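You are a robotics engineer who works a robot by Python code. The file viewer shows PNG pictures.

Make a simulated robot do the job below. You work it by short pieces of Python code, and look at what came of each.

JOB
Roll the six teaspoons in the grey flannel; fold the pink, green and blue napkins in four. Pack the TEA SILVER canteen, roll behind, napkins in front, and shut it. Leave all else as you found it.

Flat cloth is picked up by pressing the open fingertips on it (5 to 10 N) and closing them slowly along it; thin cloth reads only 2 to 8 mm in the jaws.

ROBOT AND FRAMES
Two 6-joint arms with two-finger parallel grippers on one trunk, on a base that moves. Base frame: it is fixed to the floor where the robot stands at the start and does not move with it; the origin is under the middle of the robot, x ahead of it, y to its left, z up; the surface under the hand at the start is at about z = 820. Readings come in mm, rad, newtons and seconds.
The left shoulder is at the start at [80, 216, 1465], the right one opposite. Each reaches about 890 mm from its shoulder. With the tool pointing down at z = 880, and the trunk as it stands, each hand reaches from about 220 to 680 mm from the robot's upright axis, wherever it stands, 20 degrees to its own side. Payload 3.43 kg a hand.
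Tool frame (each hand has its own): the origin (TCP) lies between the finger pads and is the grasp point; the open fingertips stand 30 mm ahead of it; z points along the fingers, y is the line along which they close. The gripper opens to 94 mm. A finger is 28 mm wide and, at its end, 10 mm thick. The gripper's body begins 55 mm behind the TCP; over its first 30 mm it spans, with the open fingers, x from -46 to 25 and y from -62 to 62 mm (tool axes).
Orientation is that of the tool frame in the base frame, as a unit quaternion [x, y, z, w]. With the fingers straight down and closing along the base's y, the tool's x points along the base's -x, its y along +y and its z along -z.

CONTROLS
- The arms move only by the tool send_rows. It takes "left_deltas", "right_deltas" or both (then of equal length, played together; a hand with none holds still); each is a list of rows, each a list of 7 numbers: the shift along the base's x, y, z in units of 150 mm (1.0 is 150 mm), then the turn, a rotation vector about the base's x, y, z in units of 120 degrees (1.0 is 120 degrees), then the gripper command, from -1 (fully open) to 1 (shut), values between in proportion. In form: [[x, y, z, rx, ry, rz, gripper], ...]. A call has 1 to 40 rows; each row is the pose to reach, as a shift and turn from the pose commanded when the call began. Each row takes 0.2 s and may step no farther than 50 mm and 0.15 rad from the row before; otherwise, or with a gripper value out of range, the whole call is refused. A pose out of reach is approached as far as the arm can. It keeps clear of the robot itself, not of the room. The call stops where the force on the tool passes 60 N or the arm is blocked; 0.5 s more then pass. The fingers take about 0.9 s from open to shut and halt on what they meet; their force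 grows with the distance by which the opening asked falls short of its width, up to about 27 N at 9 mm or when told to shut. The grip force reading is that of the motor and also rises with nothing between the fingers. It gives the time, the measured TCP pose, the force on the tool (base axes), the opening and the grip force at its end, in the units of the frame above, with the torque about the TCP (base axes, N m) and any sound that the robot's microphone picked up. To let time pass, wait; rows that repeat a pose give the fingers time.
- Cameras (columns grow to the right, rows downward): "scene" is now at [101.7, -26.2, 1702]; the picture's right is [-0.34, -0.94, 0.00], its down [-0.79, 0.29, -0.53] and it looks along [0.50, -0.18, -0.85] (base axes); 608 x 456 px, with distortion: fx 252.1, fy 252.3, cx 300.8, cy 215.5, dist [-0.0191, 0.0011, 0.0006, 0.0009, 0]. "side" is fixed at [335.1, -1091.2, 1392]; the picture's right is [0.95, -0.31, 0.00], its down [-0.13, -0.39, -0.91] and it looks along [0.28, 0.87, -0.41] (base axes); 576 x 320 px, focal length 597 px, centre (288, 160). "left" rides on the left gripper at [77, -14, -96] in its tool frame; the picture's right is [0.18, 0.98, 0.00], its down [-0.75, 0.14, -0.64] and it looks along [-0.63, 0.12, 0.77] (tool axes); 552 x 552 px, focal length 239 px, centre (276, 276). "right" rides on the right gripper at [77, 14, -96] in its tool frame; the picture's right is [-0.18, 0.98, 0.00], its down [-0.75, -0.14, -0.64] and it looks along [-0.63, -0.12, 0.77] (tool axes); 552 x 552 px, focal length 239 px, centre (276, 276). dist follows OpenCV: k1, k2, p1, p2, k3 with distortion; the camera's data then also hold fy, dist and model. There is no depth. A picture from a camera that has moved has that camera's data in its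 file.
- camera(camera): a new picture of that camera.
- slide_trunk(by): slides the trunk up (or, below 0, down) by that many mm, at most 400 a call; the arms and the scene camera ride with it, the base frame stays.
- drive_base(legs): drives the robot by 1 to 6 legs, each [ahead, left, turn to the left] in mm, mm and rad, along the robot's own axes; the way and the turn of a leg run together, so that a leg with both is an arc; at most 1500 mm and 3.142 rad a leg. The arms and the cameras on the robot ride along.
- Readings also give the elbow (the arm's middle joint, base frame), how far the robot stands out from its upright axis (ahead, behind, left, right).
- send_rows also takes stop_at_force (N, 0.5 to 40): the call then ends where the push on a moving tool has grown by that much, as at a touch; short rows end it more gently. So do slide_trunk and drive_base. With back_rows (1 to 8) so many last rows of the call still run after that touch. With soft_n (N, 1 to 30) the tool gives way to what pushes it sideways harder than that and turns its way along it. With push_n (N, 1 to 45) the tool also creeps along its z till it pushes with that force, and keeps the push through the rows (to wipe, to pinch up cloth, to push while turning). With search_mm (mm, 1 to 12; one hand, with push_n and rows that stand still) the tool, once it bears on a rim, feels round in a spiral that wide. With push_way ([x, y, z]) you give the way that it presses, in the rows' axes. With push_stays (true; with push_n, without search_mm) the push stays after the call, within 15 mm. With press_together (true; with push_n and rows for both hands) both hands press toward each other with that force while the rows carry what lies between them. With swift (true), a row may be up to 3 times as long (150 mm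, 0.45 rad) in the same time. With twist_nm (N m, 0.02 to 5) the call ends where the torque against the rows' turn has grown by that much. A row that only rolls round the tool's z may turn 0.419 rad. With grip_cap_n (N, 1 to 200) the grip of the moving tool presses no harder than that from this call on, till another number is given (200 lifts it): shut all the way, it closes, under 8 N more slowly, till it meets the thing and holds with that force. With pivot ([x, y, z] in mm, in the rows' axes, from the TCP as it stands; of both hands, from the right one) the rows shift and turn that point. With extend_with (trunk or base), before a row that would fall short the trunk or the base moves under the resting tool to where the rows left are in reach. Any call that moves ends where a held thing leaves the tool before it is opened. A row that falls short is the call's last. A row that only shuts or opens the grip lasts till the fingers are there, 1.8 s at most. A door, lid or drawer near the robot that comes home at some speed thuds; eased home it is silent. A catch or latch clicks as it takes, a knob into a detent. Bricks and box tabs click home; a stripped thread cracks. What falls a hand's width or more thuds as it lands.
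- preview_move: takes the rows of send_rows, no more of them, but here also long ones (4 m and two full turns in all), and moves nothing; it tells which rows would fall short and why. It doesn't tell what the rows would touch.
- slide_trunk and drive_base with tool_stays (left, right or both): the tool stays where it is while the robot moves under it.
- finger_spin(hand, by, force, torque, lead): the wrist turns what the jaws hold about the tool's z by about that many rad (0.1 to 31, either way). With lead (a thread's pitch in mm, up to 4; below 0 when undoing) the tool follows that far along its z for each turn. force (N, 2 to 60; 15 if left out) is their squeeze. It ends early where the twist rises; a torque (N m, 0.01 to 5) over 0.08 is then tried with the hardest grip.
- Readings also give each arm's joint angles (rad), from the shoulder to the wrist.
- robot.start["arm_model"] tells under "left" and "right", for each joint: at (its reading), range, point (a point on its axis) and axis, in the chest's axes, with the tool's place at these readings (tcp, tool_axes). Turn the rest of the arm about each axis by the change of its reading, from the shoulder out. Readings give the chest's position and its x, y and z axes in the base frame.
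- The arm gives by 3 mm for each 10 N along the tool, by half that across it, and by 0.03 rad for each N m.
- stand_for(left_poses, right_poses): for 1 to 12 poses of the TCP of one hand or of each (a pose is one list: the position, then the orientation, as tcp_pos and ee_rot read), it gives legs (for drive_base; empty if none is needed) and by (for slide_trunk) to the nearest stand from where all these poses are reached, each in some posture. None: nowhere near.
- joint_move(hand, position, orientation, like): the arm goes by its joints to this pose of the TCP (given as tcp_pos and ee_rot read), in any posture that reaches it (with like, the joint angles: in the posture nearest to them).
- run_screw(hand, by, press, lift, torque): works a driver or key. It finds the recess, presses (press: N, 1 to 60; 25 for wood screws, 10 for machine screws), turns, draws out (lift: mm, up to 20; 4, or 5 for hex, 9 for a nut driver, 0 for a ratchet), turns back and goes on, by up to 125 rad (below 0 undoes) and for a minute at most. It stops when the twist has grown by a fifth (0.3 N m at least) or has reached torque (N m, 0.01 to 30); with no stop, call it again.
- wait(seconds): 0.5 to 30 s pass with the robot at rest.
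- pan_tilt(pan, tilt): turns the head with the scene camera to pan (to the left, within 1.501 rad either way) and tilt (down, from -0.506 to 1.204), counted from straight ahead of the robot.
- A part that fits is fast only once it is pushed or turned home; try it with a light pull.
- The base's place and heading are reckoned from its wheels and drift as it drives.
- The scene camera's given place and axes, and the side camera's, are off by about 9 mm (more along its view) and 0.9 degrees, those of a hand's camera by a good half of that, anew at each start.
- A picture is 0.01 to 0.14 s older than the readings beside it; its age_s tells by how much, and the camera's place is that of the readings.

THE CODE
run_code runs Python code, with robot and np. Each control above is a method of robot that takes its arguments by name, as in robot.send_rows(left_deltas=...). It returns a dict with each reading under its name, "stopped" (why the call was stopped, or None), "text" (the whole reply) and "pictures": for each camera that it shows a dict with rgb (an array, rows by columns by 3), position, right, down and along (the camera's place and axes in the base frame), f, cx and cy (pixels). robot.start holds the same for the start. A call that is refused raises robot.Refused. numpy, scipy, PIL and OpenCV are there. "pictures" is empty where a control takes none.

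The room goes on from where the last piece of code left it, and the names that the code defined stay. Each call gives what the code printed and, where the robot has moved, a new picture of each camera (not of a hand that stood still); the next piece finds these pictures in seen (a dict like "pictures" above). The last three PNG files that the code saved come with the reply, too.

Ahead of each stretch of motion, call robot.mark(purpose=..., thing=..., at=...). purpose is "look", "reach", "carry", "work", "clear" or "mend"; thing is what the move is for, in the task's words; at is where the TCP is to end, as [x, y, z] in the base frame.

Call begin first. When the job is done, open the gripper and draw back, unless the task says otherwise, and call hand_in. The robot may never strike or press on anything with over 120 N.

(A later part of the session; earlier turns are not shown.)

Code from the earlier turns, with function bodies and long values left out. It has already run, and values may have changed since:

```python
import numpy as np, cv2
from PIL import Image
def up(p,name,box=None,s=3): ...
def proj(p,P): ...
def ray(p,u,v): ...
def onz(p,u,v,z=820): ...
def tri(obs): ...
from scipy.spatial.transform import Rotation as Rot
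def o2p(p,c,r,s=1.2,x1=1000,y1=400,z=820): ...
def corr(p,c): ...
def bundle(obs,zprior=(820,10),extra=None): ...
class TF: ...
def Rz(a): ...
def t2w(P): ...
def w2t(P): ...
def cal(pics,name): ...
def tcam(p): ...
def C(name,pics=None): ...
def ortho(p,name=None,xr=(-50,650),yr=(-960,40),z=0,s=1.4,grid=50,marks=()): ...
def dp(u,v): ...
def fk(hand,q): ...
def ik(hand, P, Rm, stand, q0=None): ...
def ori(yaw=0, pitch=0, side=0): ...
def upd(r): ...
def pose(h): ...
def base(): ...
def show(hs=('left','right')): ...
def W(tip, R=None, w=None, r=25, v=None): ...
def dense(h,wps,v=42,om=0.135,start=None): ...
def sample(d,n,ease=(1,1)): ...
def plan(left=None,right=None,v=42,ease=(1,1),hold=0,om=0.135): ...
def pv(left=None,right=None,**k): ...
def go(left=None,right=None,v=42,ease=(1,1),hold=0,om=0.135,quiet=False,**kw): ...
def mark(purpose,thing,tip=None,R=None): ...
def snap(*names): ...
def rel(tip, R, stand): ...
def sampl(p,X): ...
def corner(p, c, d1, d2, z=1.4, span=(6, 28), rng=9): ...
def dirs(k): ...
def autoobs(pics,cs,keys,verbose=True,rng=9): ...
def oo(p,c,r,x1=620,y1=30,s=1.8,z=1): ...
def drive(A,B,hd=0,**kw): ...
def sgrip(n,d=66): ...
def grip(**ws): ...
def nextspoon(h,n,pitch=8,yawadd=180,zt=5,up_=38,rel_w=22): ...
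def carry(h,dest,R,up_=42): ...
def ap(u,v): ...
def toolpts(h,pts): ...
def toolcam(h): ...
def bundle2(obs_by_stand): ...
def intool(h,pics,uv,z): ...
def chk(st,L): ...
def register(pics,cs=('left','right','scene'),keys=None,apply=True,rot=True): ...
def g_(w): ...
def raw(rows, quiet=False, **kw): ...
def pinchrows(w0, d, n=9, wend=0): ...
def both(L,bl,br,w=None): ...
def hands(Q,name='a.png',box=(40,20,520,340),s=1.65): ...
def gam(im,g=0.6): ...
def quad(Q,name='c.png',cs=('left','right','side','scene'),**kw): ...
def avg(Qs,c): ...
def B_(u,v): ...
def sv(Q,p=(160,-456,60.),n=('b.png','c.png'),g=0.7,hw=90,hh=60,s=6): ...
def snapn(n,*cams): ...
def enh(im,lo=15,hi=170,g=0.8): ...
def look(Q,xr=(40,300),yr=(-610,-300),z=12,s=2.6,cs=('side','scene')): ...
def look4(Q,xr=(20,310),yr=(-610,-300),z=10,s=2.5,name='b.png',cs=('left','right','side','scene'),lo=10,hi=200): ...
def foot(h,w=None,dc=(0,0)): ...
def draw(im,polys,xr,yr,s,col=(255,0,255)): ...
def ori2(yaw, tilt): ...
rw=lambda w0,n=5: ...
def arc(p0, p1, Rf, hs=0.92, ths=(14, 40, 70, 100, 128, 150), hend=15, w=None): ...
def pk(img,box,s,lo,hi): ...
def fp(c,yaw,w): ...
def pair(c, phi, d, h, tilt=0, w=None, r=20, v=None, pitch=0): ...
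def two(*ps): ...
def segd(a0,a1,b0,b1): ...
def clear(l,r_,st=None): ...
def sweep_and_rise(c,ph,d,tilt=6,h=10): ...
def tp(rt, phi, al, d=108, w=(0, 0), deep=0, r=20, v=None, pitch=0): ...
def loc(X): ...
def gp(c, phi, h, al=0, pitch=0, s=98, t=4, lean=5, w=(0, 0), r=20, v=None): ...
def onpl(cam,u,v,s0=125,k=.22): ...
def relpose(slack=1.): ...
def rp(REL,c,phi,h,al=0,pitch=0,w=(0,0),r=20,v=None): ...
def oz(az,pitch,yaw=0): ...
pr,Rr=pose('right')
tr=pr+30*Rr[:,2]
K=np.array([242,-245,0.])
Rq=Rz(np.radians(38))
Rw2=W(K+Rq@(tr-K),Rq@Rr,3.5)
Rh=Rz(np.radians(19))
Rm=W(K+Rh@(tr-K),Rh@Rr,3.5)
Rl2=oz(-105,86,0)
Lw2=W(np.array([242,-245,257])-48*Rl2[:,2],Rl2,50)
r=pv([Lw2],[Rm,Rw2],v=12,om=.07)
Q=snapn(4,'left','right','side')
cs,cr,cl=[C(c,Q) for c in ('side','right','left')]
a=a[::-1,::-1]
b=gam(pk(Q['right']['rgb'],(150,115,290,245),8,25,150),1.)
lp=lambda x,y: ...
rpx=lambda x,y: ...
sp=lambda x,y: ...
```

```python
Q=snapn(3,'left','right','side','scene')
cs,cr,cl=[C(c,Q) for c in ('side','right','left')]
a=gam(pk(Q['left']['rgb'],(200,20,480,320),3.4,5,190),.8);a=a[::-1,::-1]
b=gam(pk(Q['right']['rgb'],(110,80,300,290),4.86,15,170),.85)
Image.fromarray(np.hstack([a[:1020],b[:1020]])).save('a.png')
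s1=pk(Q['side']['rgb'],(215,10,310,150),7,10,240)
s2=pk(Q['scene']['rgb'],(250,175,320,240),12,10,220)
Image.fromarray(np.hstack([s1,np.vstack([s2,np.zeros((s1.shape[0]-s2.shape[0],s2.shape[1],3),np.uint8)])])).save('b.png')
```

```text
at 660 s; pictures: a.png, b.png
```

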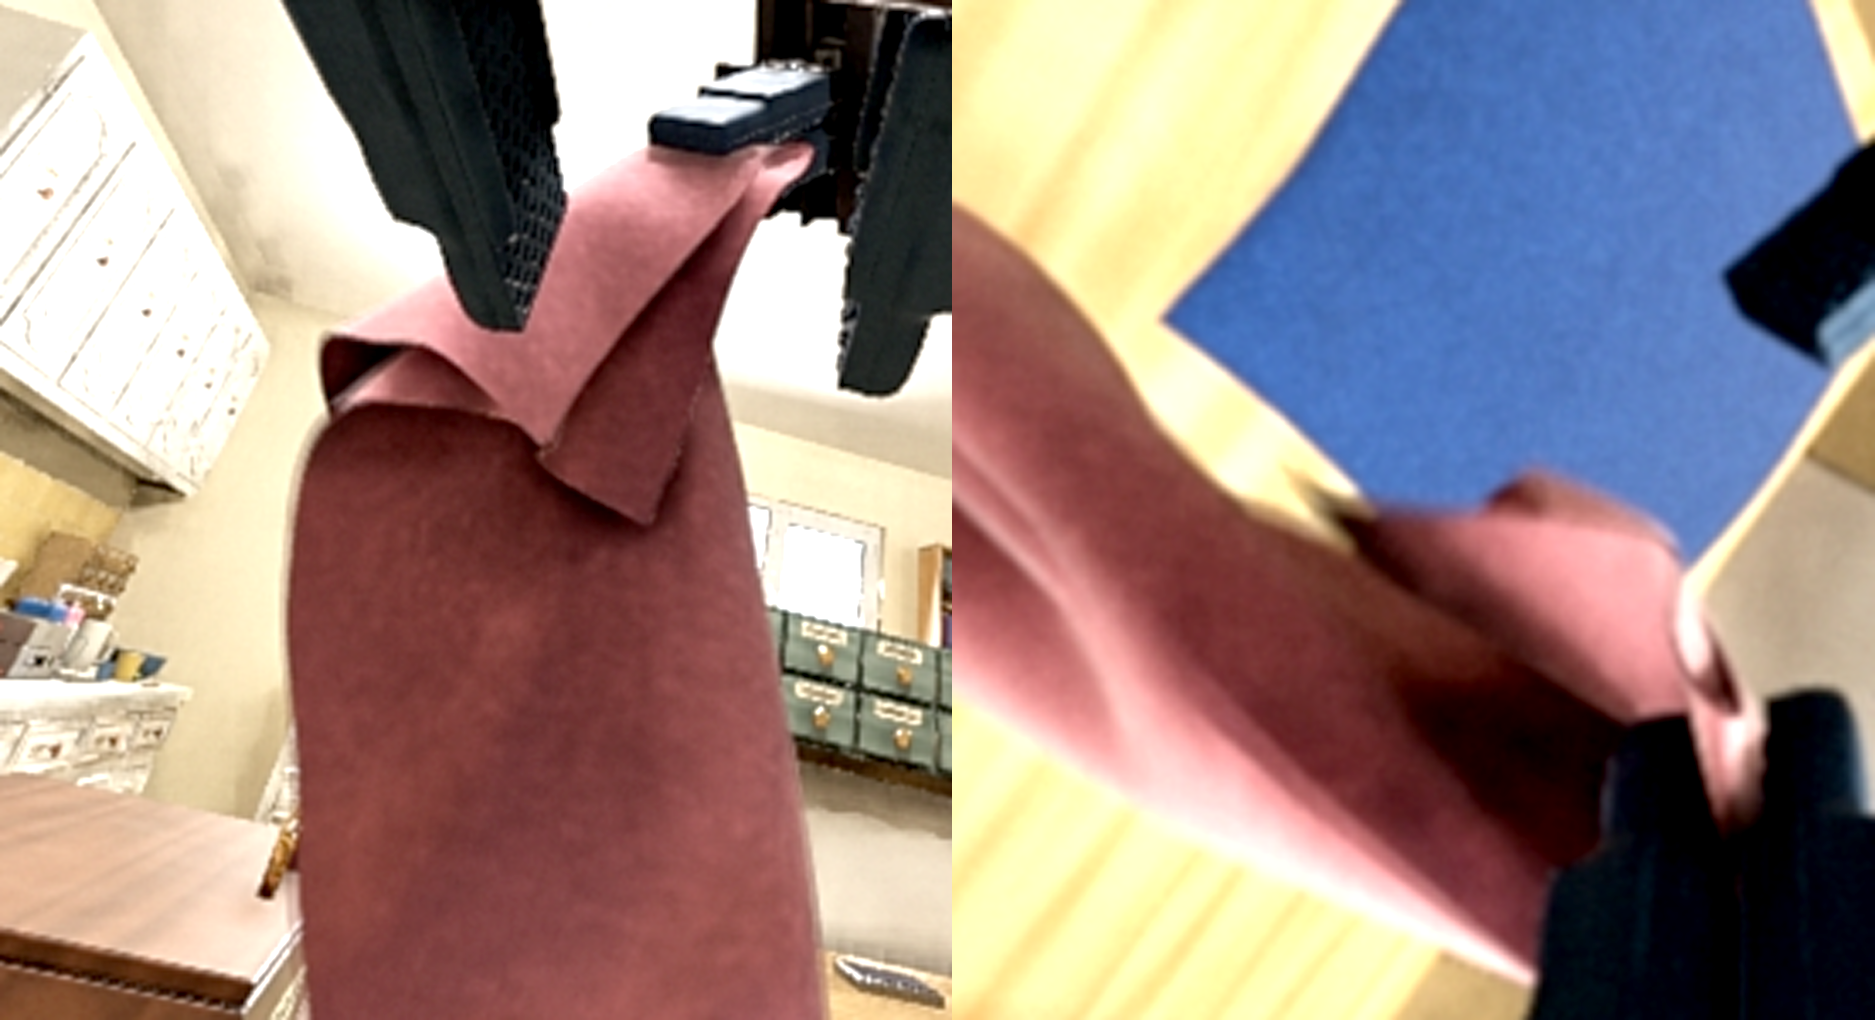

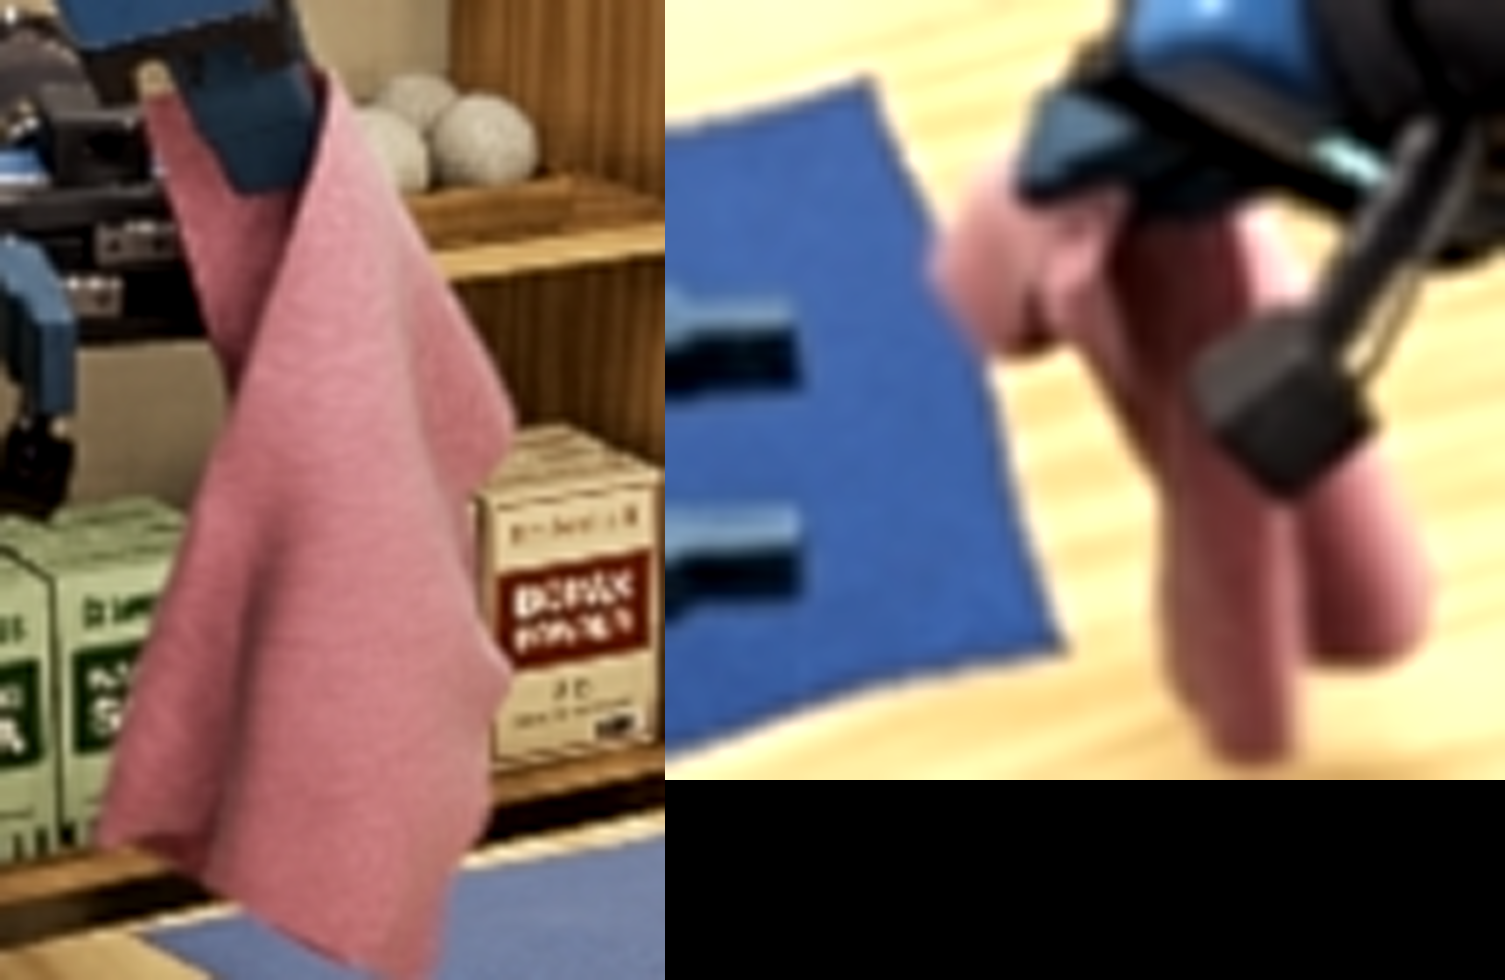

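```python
Q=snapn(2,'left','right','side','scene')
Q=snapn(2,'left','right','side','scene')
cs,cr,cl,cc=[C(c,Q) for c in ('side','right','left','scene')]
a=gam(pk(Q['left']['rgb'],(230,140,400,300),6,5,170),.8);a=a[::-1,::-1]
b=gam(pk(Q['right']['rgb'],(160,130,290,260),7.4,5,170),.7)
Image.fromarray(np.hstack([a[:960],b[:960]])).save('a.png')
s1=pk(Q['side']['rgb'],(215,10,310,175),6,10,240)
s2=pk(Q['scene']['rgb'],(255,175,320,245),14,10,220)
Image.fromarray(np.hstack([s1[:980],s2[:980]])).save('b.png')
```

```text
at 668 s; pictures: a.png, b.png
```

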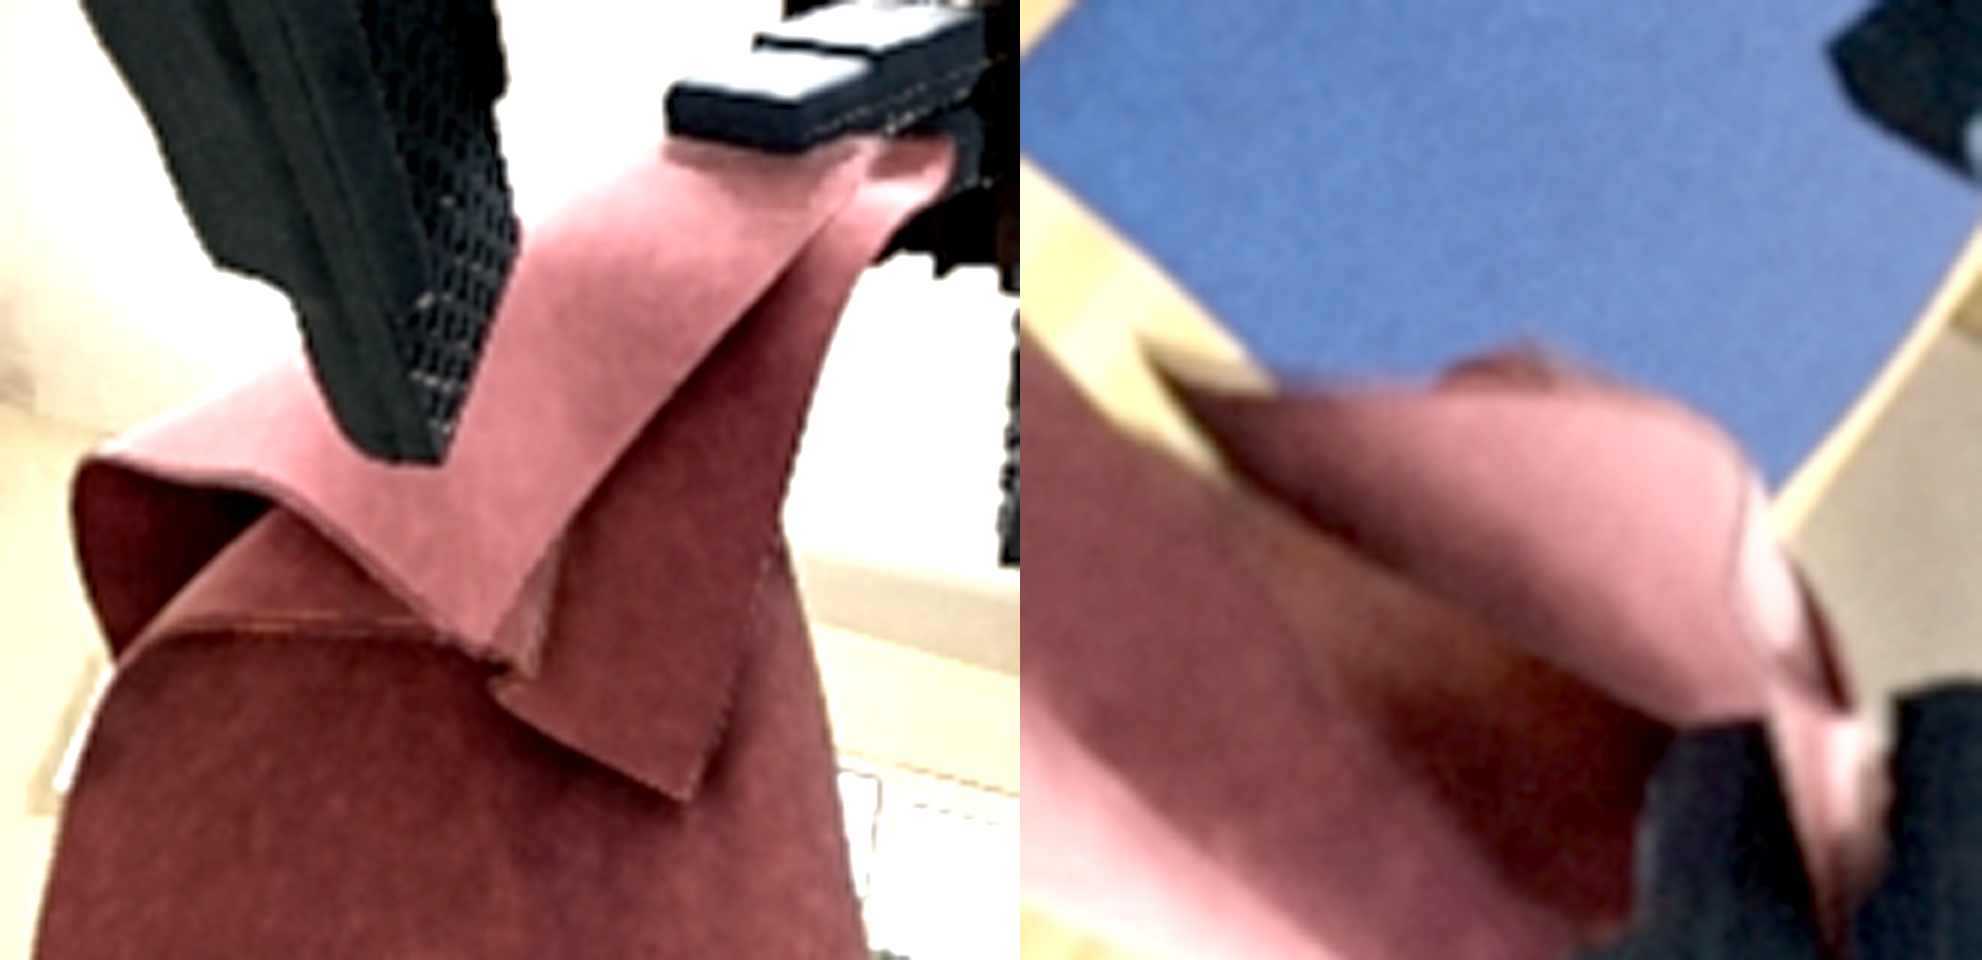

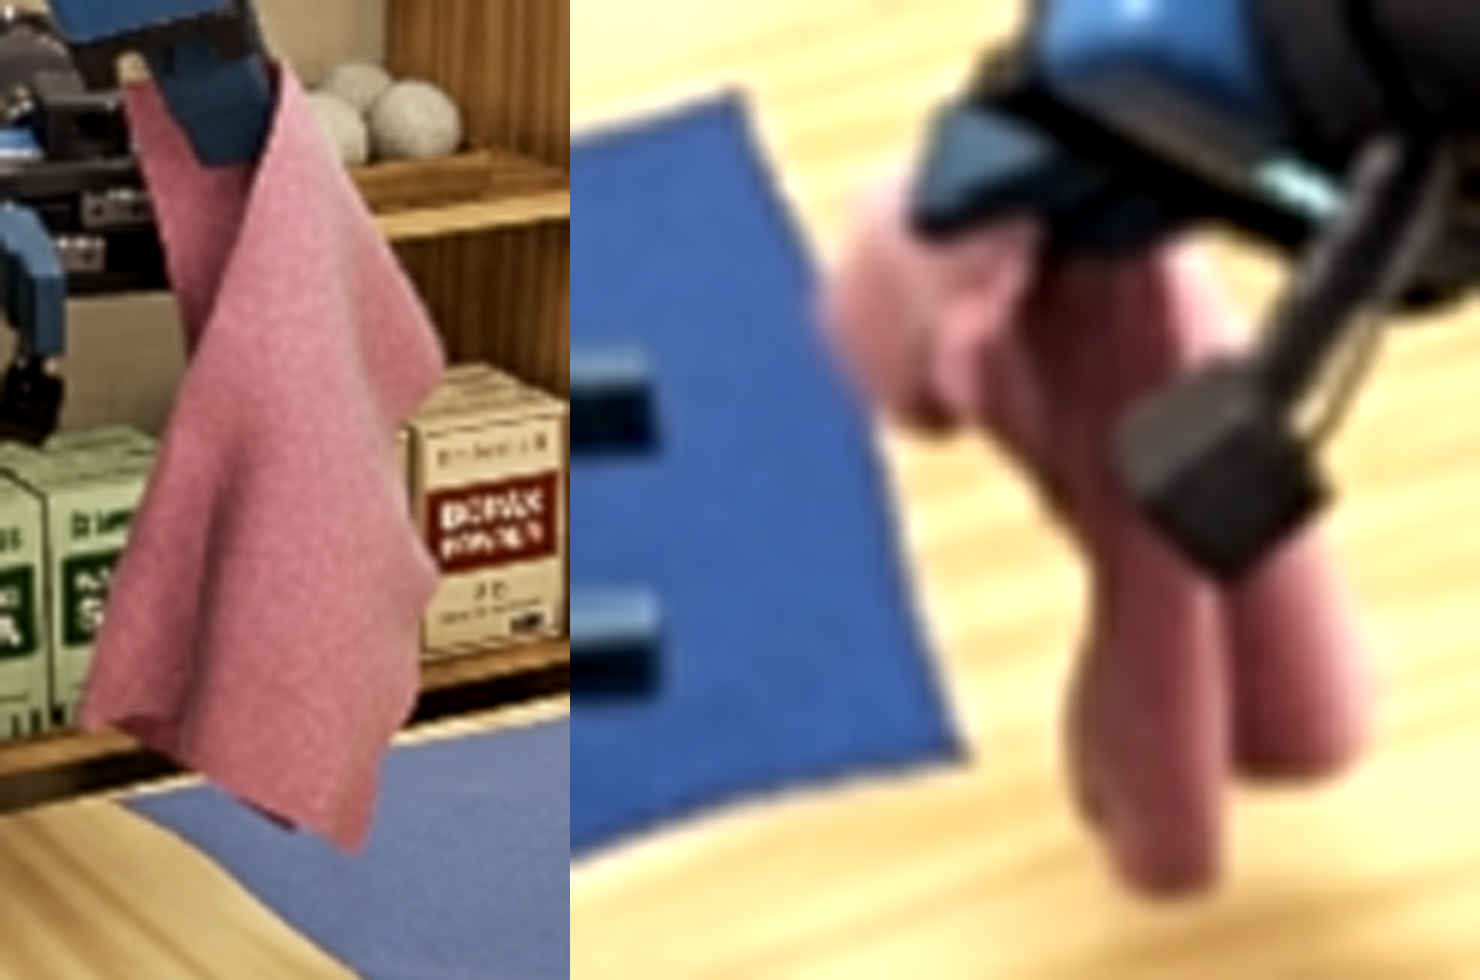

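```python
Rr3=oz(72,64,180);Rw3=W((238,-312,335),Rr3,3.5)
pl,Rl=pose('left');tl=pl+30*Rl[:,2]
print(clear(W(tl,Rl),Rw3),np.degrees(Rot.from_matrix(Rr3@pose('right')[1].T).magnitude()))
r=pv(None,[Rw3],v=10,om=.1)
assert 'every row' in r['text']
mark('mend','pink napkin',Rw3['tip'],Rr3)
go(None,[Rw3],v=10,om=.1)
Q=snapn(2,'left','right','side','scene');Q=snapn(1,'left','right','side','scene')
a=gam(pk(Q['left']['rgb'],(170,20,450,320),3.4,5,190),.8);a=a[::-1,::-1]
b=gam(pk(Q['right']['rgb'],(170,110,370,320),4.86,15,190),.85)
Image.fromarray(np.hstack([a[:1020],b[:1020]])).save('a.png')
s1=pk(Q['side']['rgb'],(215,0,325,165),6,10,240)
s2=pk(Q['scene']['rgb'],(255,170,330,240),14,10,220)
Image.fromarray(np.hstack([s1[:980],s2[:980]])).save('b.png')
```

```text
(323, (0, array([ 1.21, -1.76, -1.53])), (0, array([ 2.03, -1.9 ,  2.18]))) 96.02307792334965
19 rows: every row is in reach
["right joints allow a turn about the tool's z of: [0.698, -5.061]"]
right tcp [ 229.4 -337.2  348.2] tip [ 237.8 -311.5  335.1] z [ 0.28  0.86 -0.44] x [0.14 0.41 0.9 ] w 6.2 gf 25.7 F [ 1.3 -2.3 -1.8] q [ 0.38  0.21  0.    2.04  1.25 -1.9   2.18]
base [-263.048 -152.129   -0.001  -29.8  ] t 675.2 stopped None
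at 677 s; pictures: scene, right, side, a.png, b.png
```

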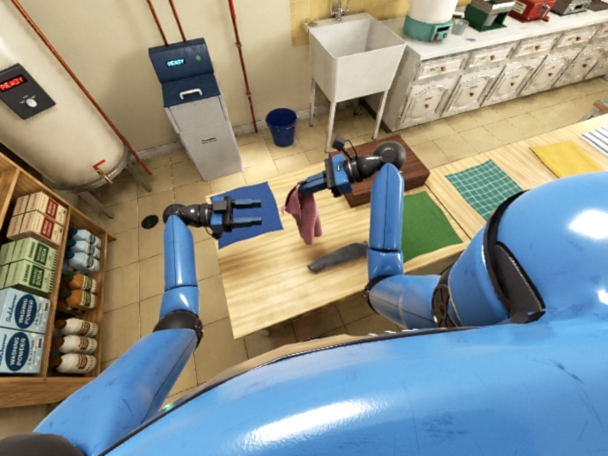

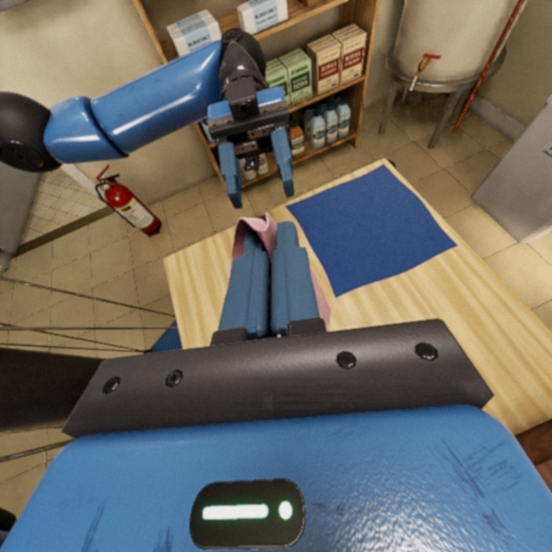

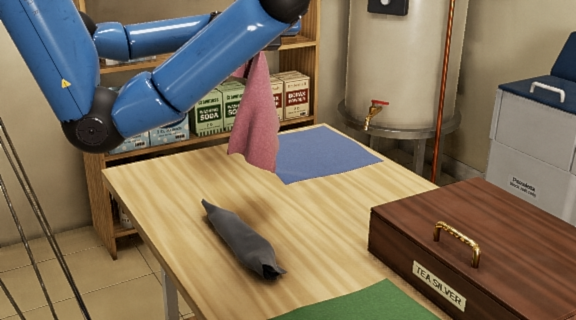

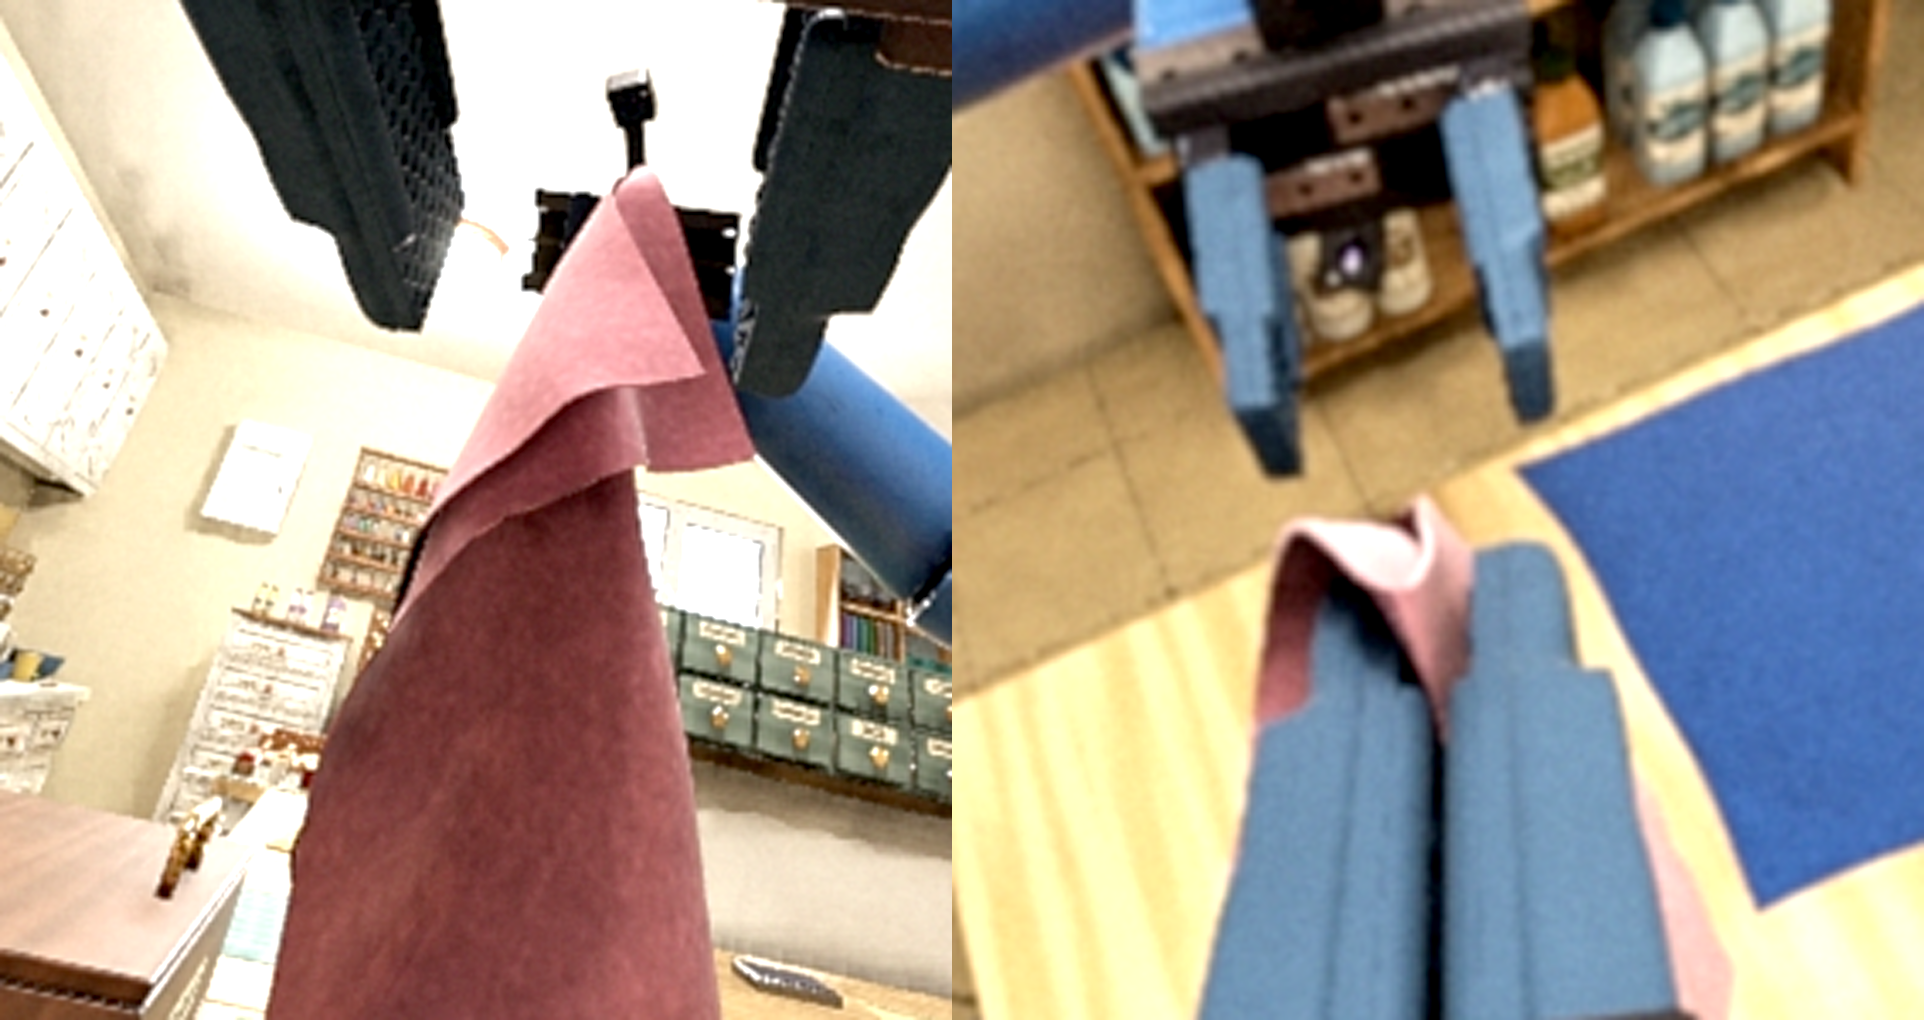

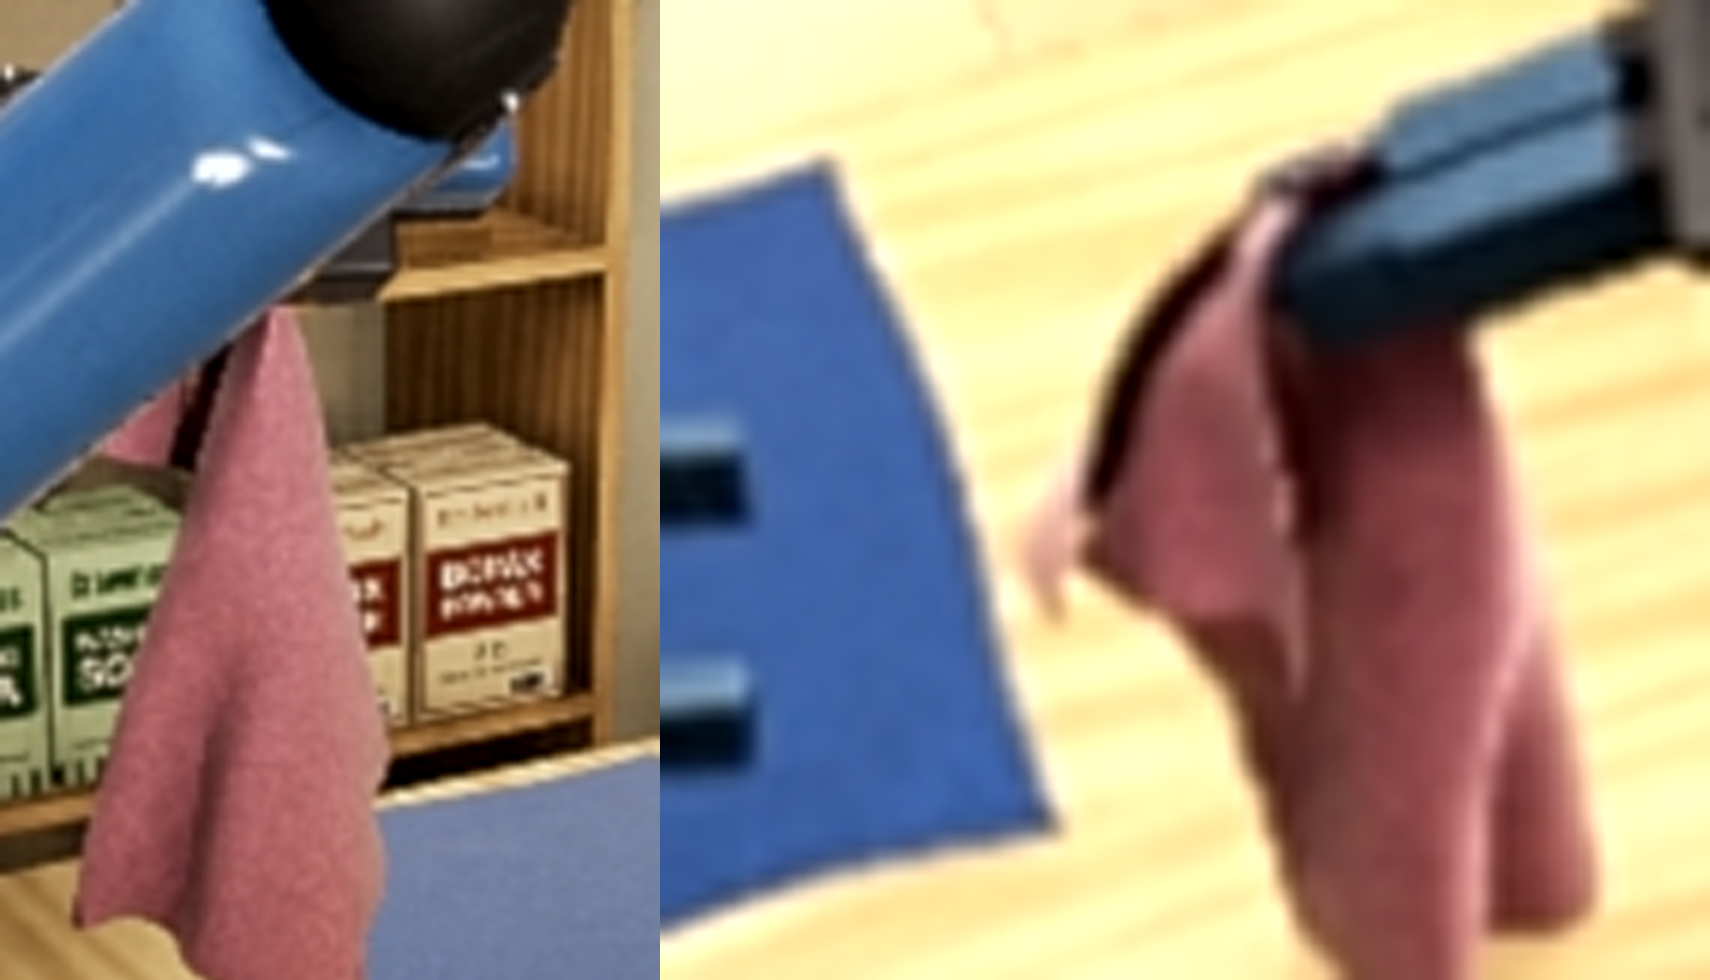

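```python
for i in range(3): Q=snapn(1,'left','right','side','scene')
cs,cr,cl,cc=[C(c,Q) for c in ('side','right','left','scene')]
a=gam(pk(Q['left']['rgb'],(205,130,365,290),6,5,190),.8);a=a[::-1,::-1]
s2=pk(Q['scene']['rgb'],(275,175,325,235),16,10,220)
Image.fromarray(np.hstack([a,s2])).save('a.png')
Image.fromarray(pk(Q['side']['rgb'],(215,40,295,110),10,10,240)).save('b.png')
```

```text
at 677 s; pictures: a.png, b.png
```

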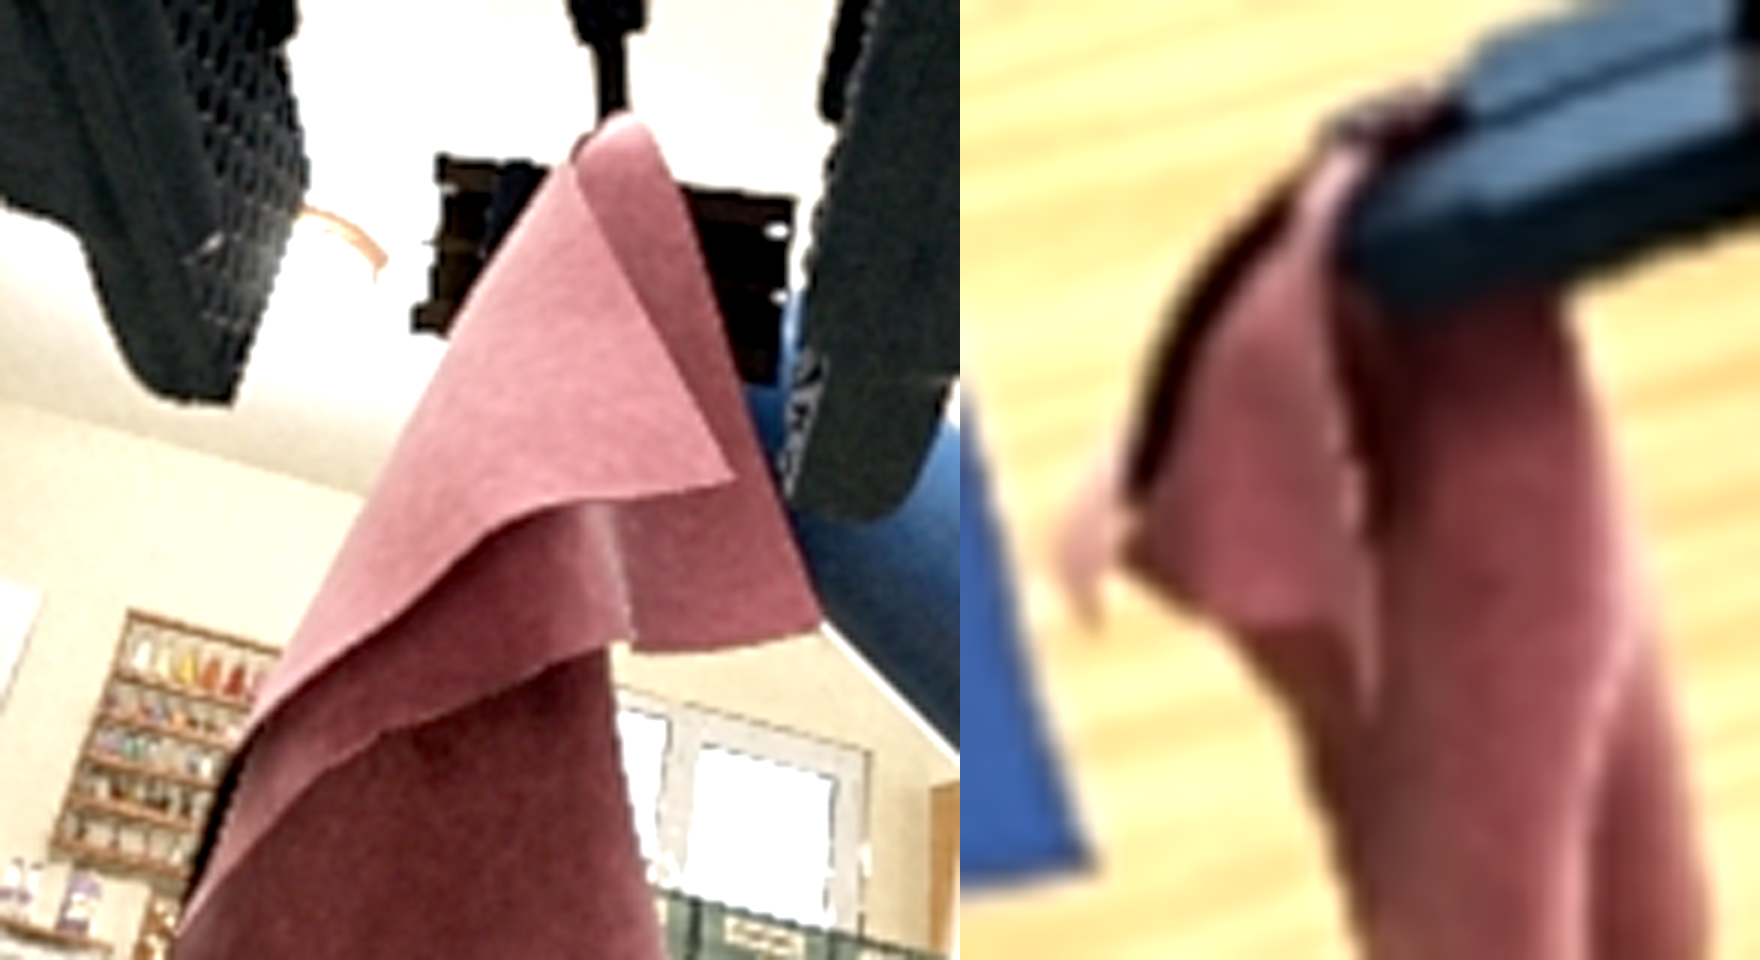

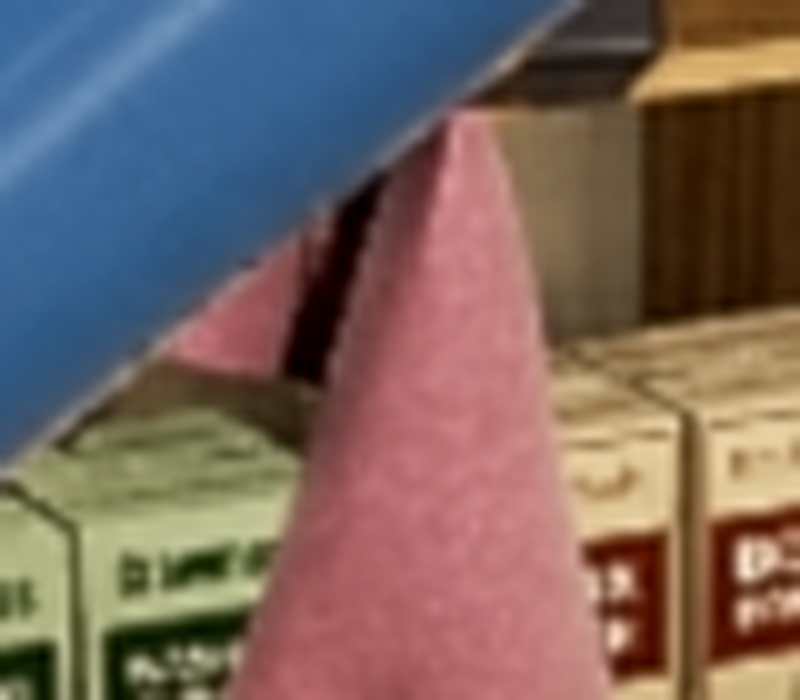

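```python
lp=lambda x,y:(365-x/6,290-y/6);cp=lambda x,y:(275+(x-960)/16,175+y/16);sp=lambda x,y:(215+x/10,40+y/10)
pr,Rr=pose('right');tr=pr+30*Rr[:,2]
for n,ob in (('far corner',[(cl,*lp(735,477)),(cc,*cp(1092,628))]),('near corner',[(cl,*lp(822,628)),(cc,*cp(1368,722))]),('near corner s',[(cl,*lp(822,628)),(cs,*sp(160,357))]),('near valley',[(cl,*lp(632,650)),(cc,*cp(1335,622)),(cs,*sp(283,376))]),('near lobe',[(cl,*lp(625,638)),(cc,*cp(1230,622))]),('far bulge',[(cl,*lp(545,508)),(cc,*cp(1052,535))])):
    X,e=tri(ob);print(n,X.round(),round(np.linalg.norm(X-tr)),e)
st=base()
for tip in ((222,-278,268),(170,-270,268)):
  for az,p in ((-10,86),(-30,86),(-50,86)):
    R_=oz(az,p,0);e,q,el=ik('left',np.array(tip)-30*R_[:,2],R_,st);print('L',tip,az,p,round(e),q.round(2),clear(W(tip,R_),W(tr,Rr))[0])
```

```text
far corner [ 216. -253.  275.] 86 [array([0.9, 0.9]), array([0.1, 0.3])]
near corner [ 185. -293.  270.] 86 [array([-0.2, -0.2]), array([-0. , -0.1])]
near corner s [ 145. -391.  301.] 127 [array([ 0.2, -1. ]), array([-0.1, -0.8])]
near valley [ 214. -297.  261.] 79 [array([-0.7,  0.2]), array([-0.1, -0.5]), array([-0.3,  0.7])]
near lobe [ 221. -280.  257.] 86 [array([0.3, 0.3]), array([0. , 0.1])]
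far bulge [ 242. -254.  265.] 91 [array([2.2, 2.5]), array([0.3, 0.8])]
L (222, -278, 268) -10 86 0 [-1.04 -0.02  0.    1.81 -1.3  -0.91  1.23] 187
L (222, -278, 268) -30 86 0 [-0.84 -0.15  0.    1.94 -0.84 -0.43  0.81] 212
L (222, -278, 268) -50 86 0 [-0.56 -0.15  0.    1.94  0.82 -0.42 -0.8 ] 227
L (170, -270, 268) -10 86 0 [-1.17 -0.1   0.    1.9  -1.35 -1.04  1.26] 182
L (170, -270, 268) -30 86 0 [-0.96 -0.25  0.    2.04 -1.03 -0.52  0.99] 240
L (170, -270, 268) -50 86 0 [-0.65 -0.28  0.    2.06  0.69 -0.35 -0.67] 251
at 677 s; pictures: none, as the robot has not moved
```

```python
Rw4=[W((228,-313,335),oz(36,64,180),3.5),W((218,-315,335),oz(0,64,180),3.5)]
Rl3=oz(-74,86,0);Lw3=W(np.array([267,-276,288])-62*Rl3[:,2],Rl3,36)
print(clear(Lw3,Rw4[-1]))
r=pv([Lw3],Rw4,v=10,om=.08)
assert 'every row' in r['text']
mark('mend','pink napkin',Lw3['tip'],Rl3)
go([Lw3],Rw4,v=10,om=.08)
for i in range(4): Q=snapn(1,'left','right','side','scene')
cs,cr,cl,cc=[C(c,Q) for c in ('side','right','left','scene')]
a=gam(pk(Q['left']['rgb'],(205,130,365,290),6,5,190),.8);a=a[::-1,::-1]
s2=pk(Q['scene']['rgb'],(265,170,325,230),16,10,220)
Image.fromarray(np.hstack([a,s2])).save('a.png')
Image.fromarray(np.hstack([pk(Q['side']['rgb'],(215,10,305,110),8,10,240),pk(Q['right']['rgb'],(200,160,333,294),6,10,220)[:800]])).save('b.png')
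```

```text
(230, (0, array([ 1.8 , -1.19, -1.23])), (3, array([ 2.57, -1.19, -2.92])))
18 rows: right hand would fall short: row 14, 15, 16, 17, 18 (row 14: joint 3 at its end (1 is at the shoulder); short by 3.0 mm and 0.07 rad; the last pose is in reach with the trunk moved by 50.0 mm; with extend_with the robot looks for a place from which the rows are in reach)
Traceback (most recent call last):
  File "code236", line 6, in <module>
    assert 'every row' in r['text']
           ^^^^^^^^^^^^^^^^^^^^^^^^
AssertionError
at 677 s; pictures: scene, side
```

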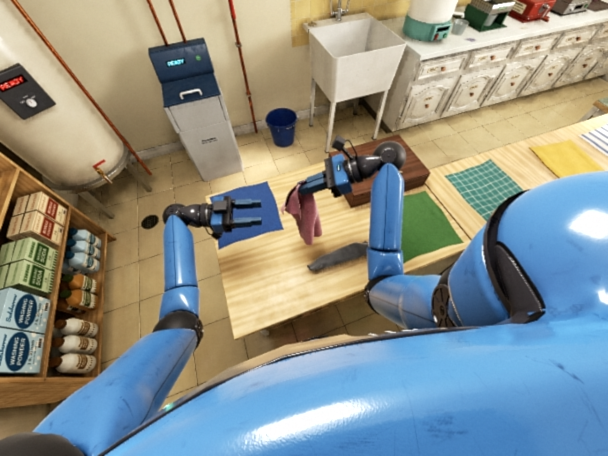

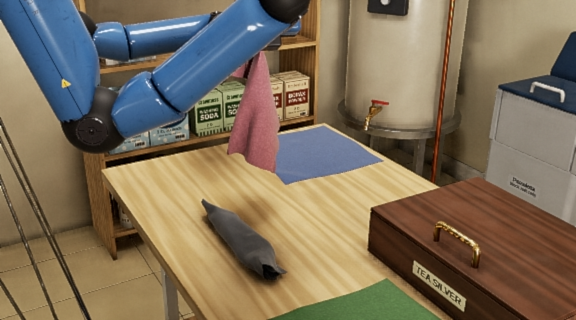

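```python
Rw4=[W((245,-313,335),oz(49,64,180),3.5),W((252,-315,335),oz(26,64,180),3.5)]
Rl3=oz(-58,86,0);Lw3=W(np.array([280,-259,288])-50*Rl3[:,2],Rl3,36)
print(clear(Lw3,Rw4[-1]))
r=pv([Lw3],Rw4,v=10,om=.07)
assert 'every row' in r['text']
mark('mend','pink napkin',Lw3['tip'],Rl3)
go([Lw3],Rw4,v=10,om=.07)
for i in range(4): Q=snapn(1,'left','right','side','scene')
cs,cr,cl,cc=[C(c,Q) for c in ('side','right','left','scene')]
a=gam(pk(Q['left']['rgb'],(205,130,365,290),6,5,190),.8);a=a[::-1,::-1]
s2=pk(Q['scene']['rgb'],(265,160,325,220),16,10,220)
Image.fromarray(np.hstack([a,s2])).save('a.png')
Image.fromarray(np.hstack([pk(Q['side']['rgb'],(215,10,305,110),8,10,240),pk(Q['right']['rgb'],(200,160,333,294),6,10,220)[:800]])).save('b.png')
```

```text
(238, (0, array([ 1.95, -0.83, -1.09])), (0, array([ 2.44, -1.33,  2.69])))
14 rows: every row is in reach
["left joints allow a turn about the tool's z of: [1.92, -4.014]", "right joints allow a turn about the tool's z of: [0.175, -5.585]"]
left tcp [ 237.6 -190.5  294.1] tip [ 253.4 -215.9  292.1] z [ 0.53 -0.85 -0.07] x [-0.04  0.06 -1.  ] w 36.9 gf 0.0 F [-0.2  2.1  1.7] q [-0.25 -0.09  0.    1.96  1.19 -0.83 -1.09]
right tcp [ 227.2 -326.8  348.2] tip [ 251.5 -315.1  335. ] z [ 0.81  0.39 -0.44] x [0.39 0.19 0.9 ] w 6.2 gf 25.7 F [ 0.5 -1.3 -1.5] q [ 0.15 -0.14  0.    2.45  0.55 -1.32  2.69]
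base [-263.048 -152.129   -0.001  -29.8  ] t 679.8 stopped None
at 684 s; pictures: scene, right, left, side, a.png, b.png
```

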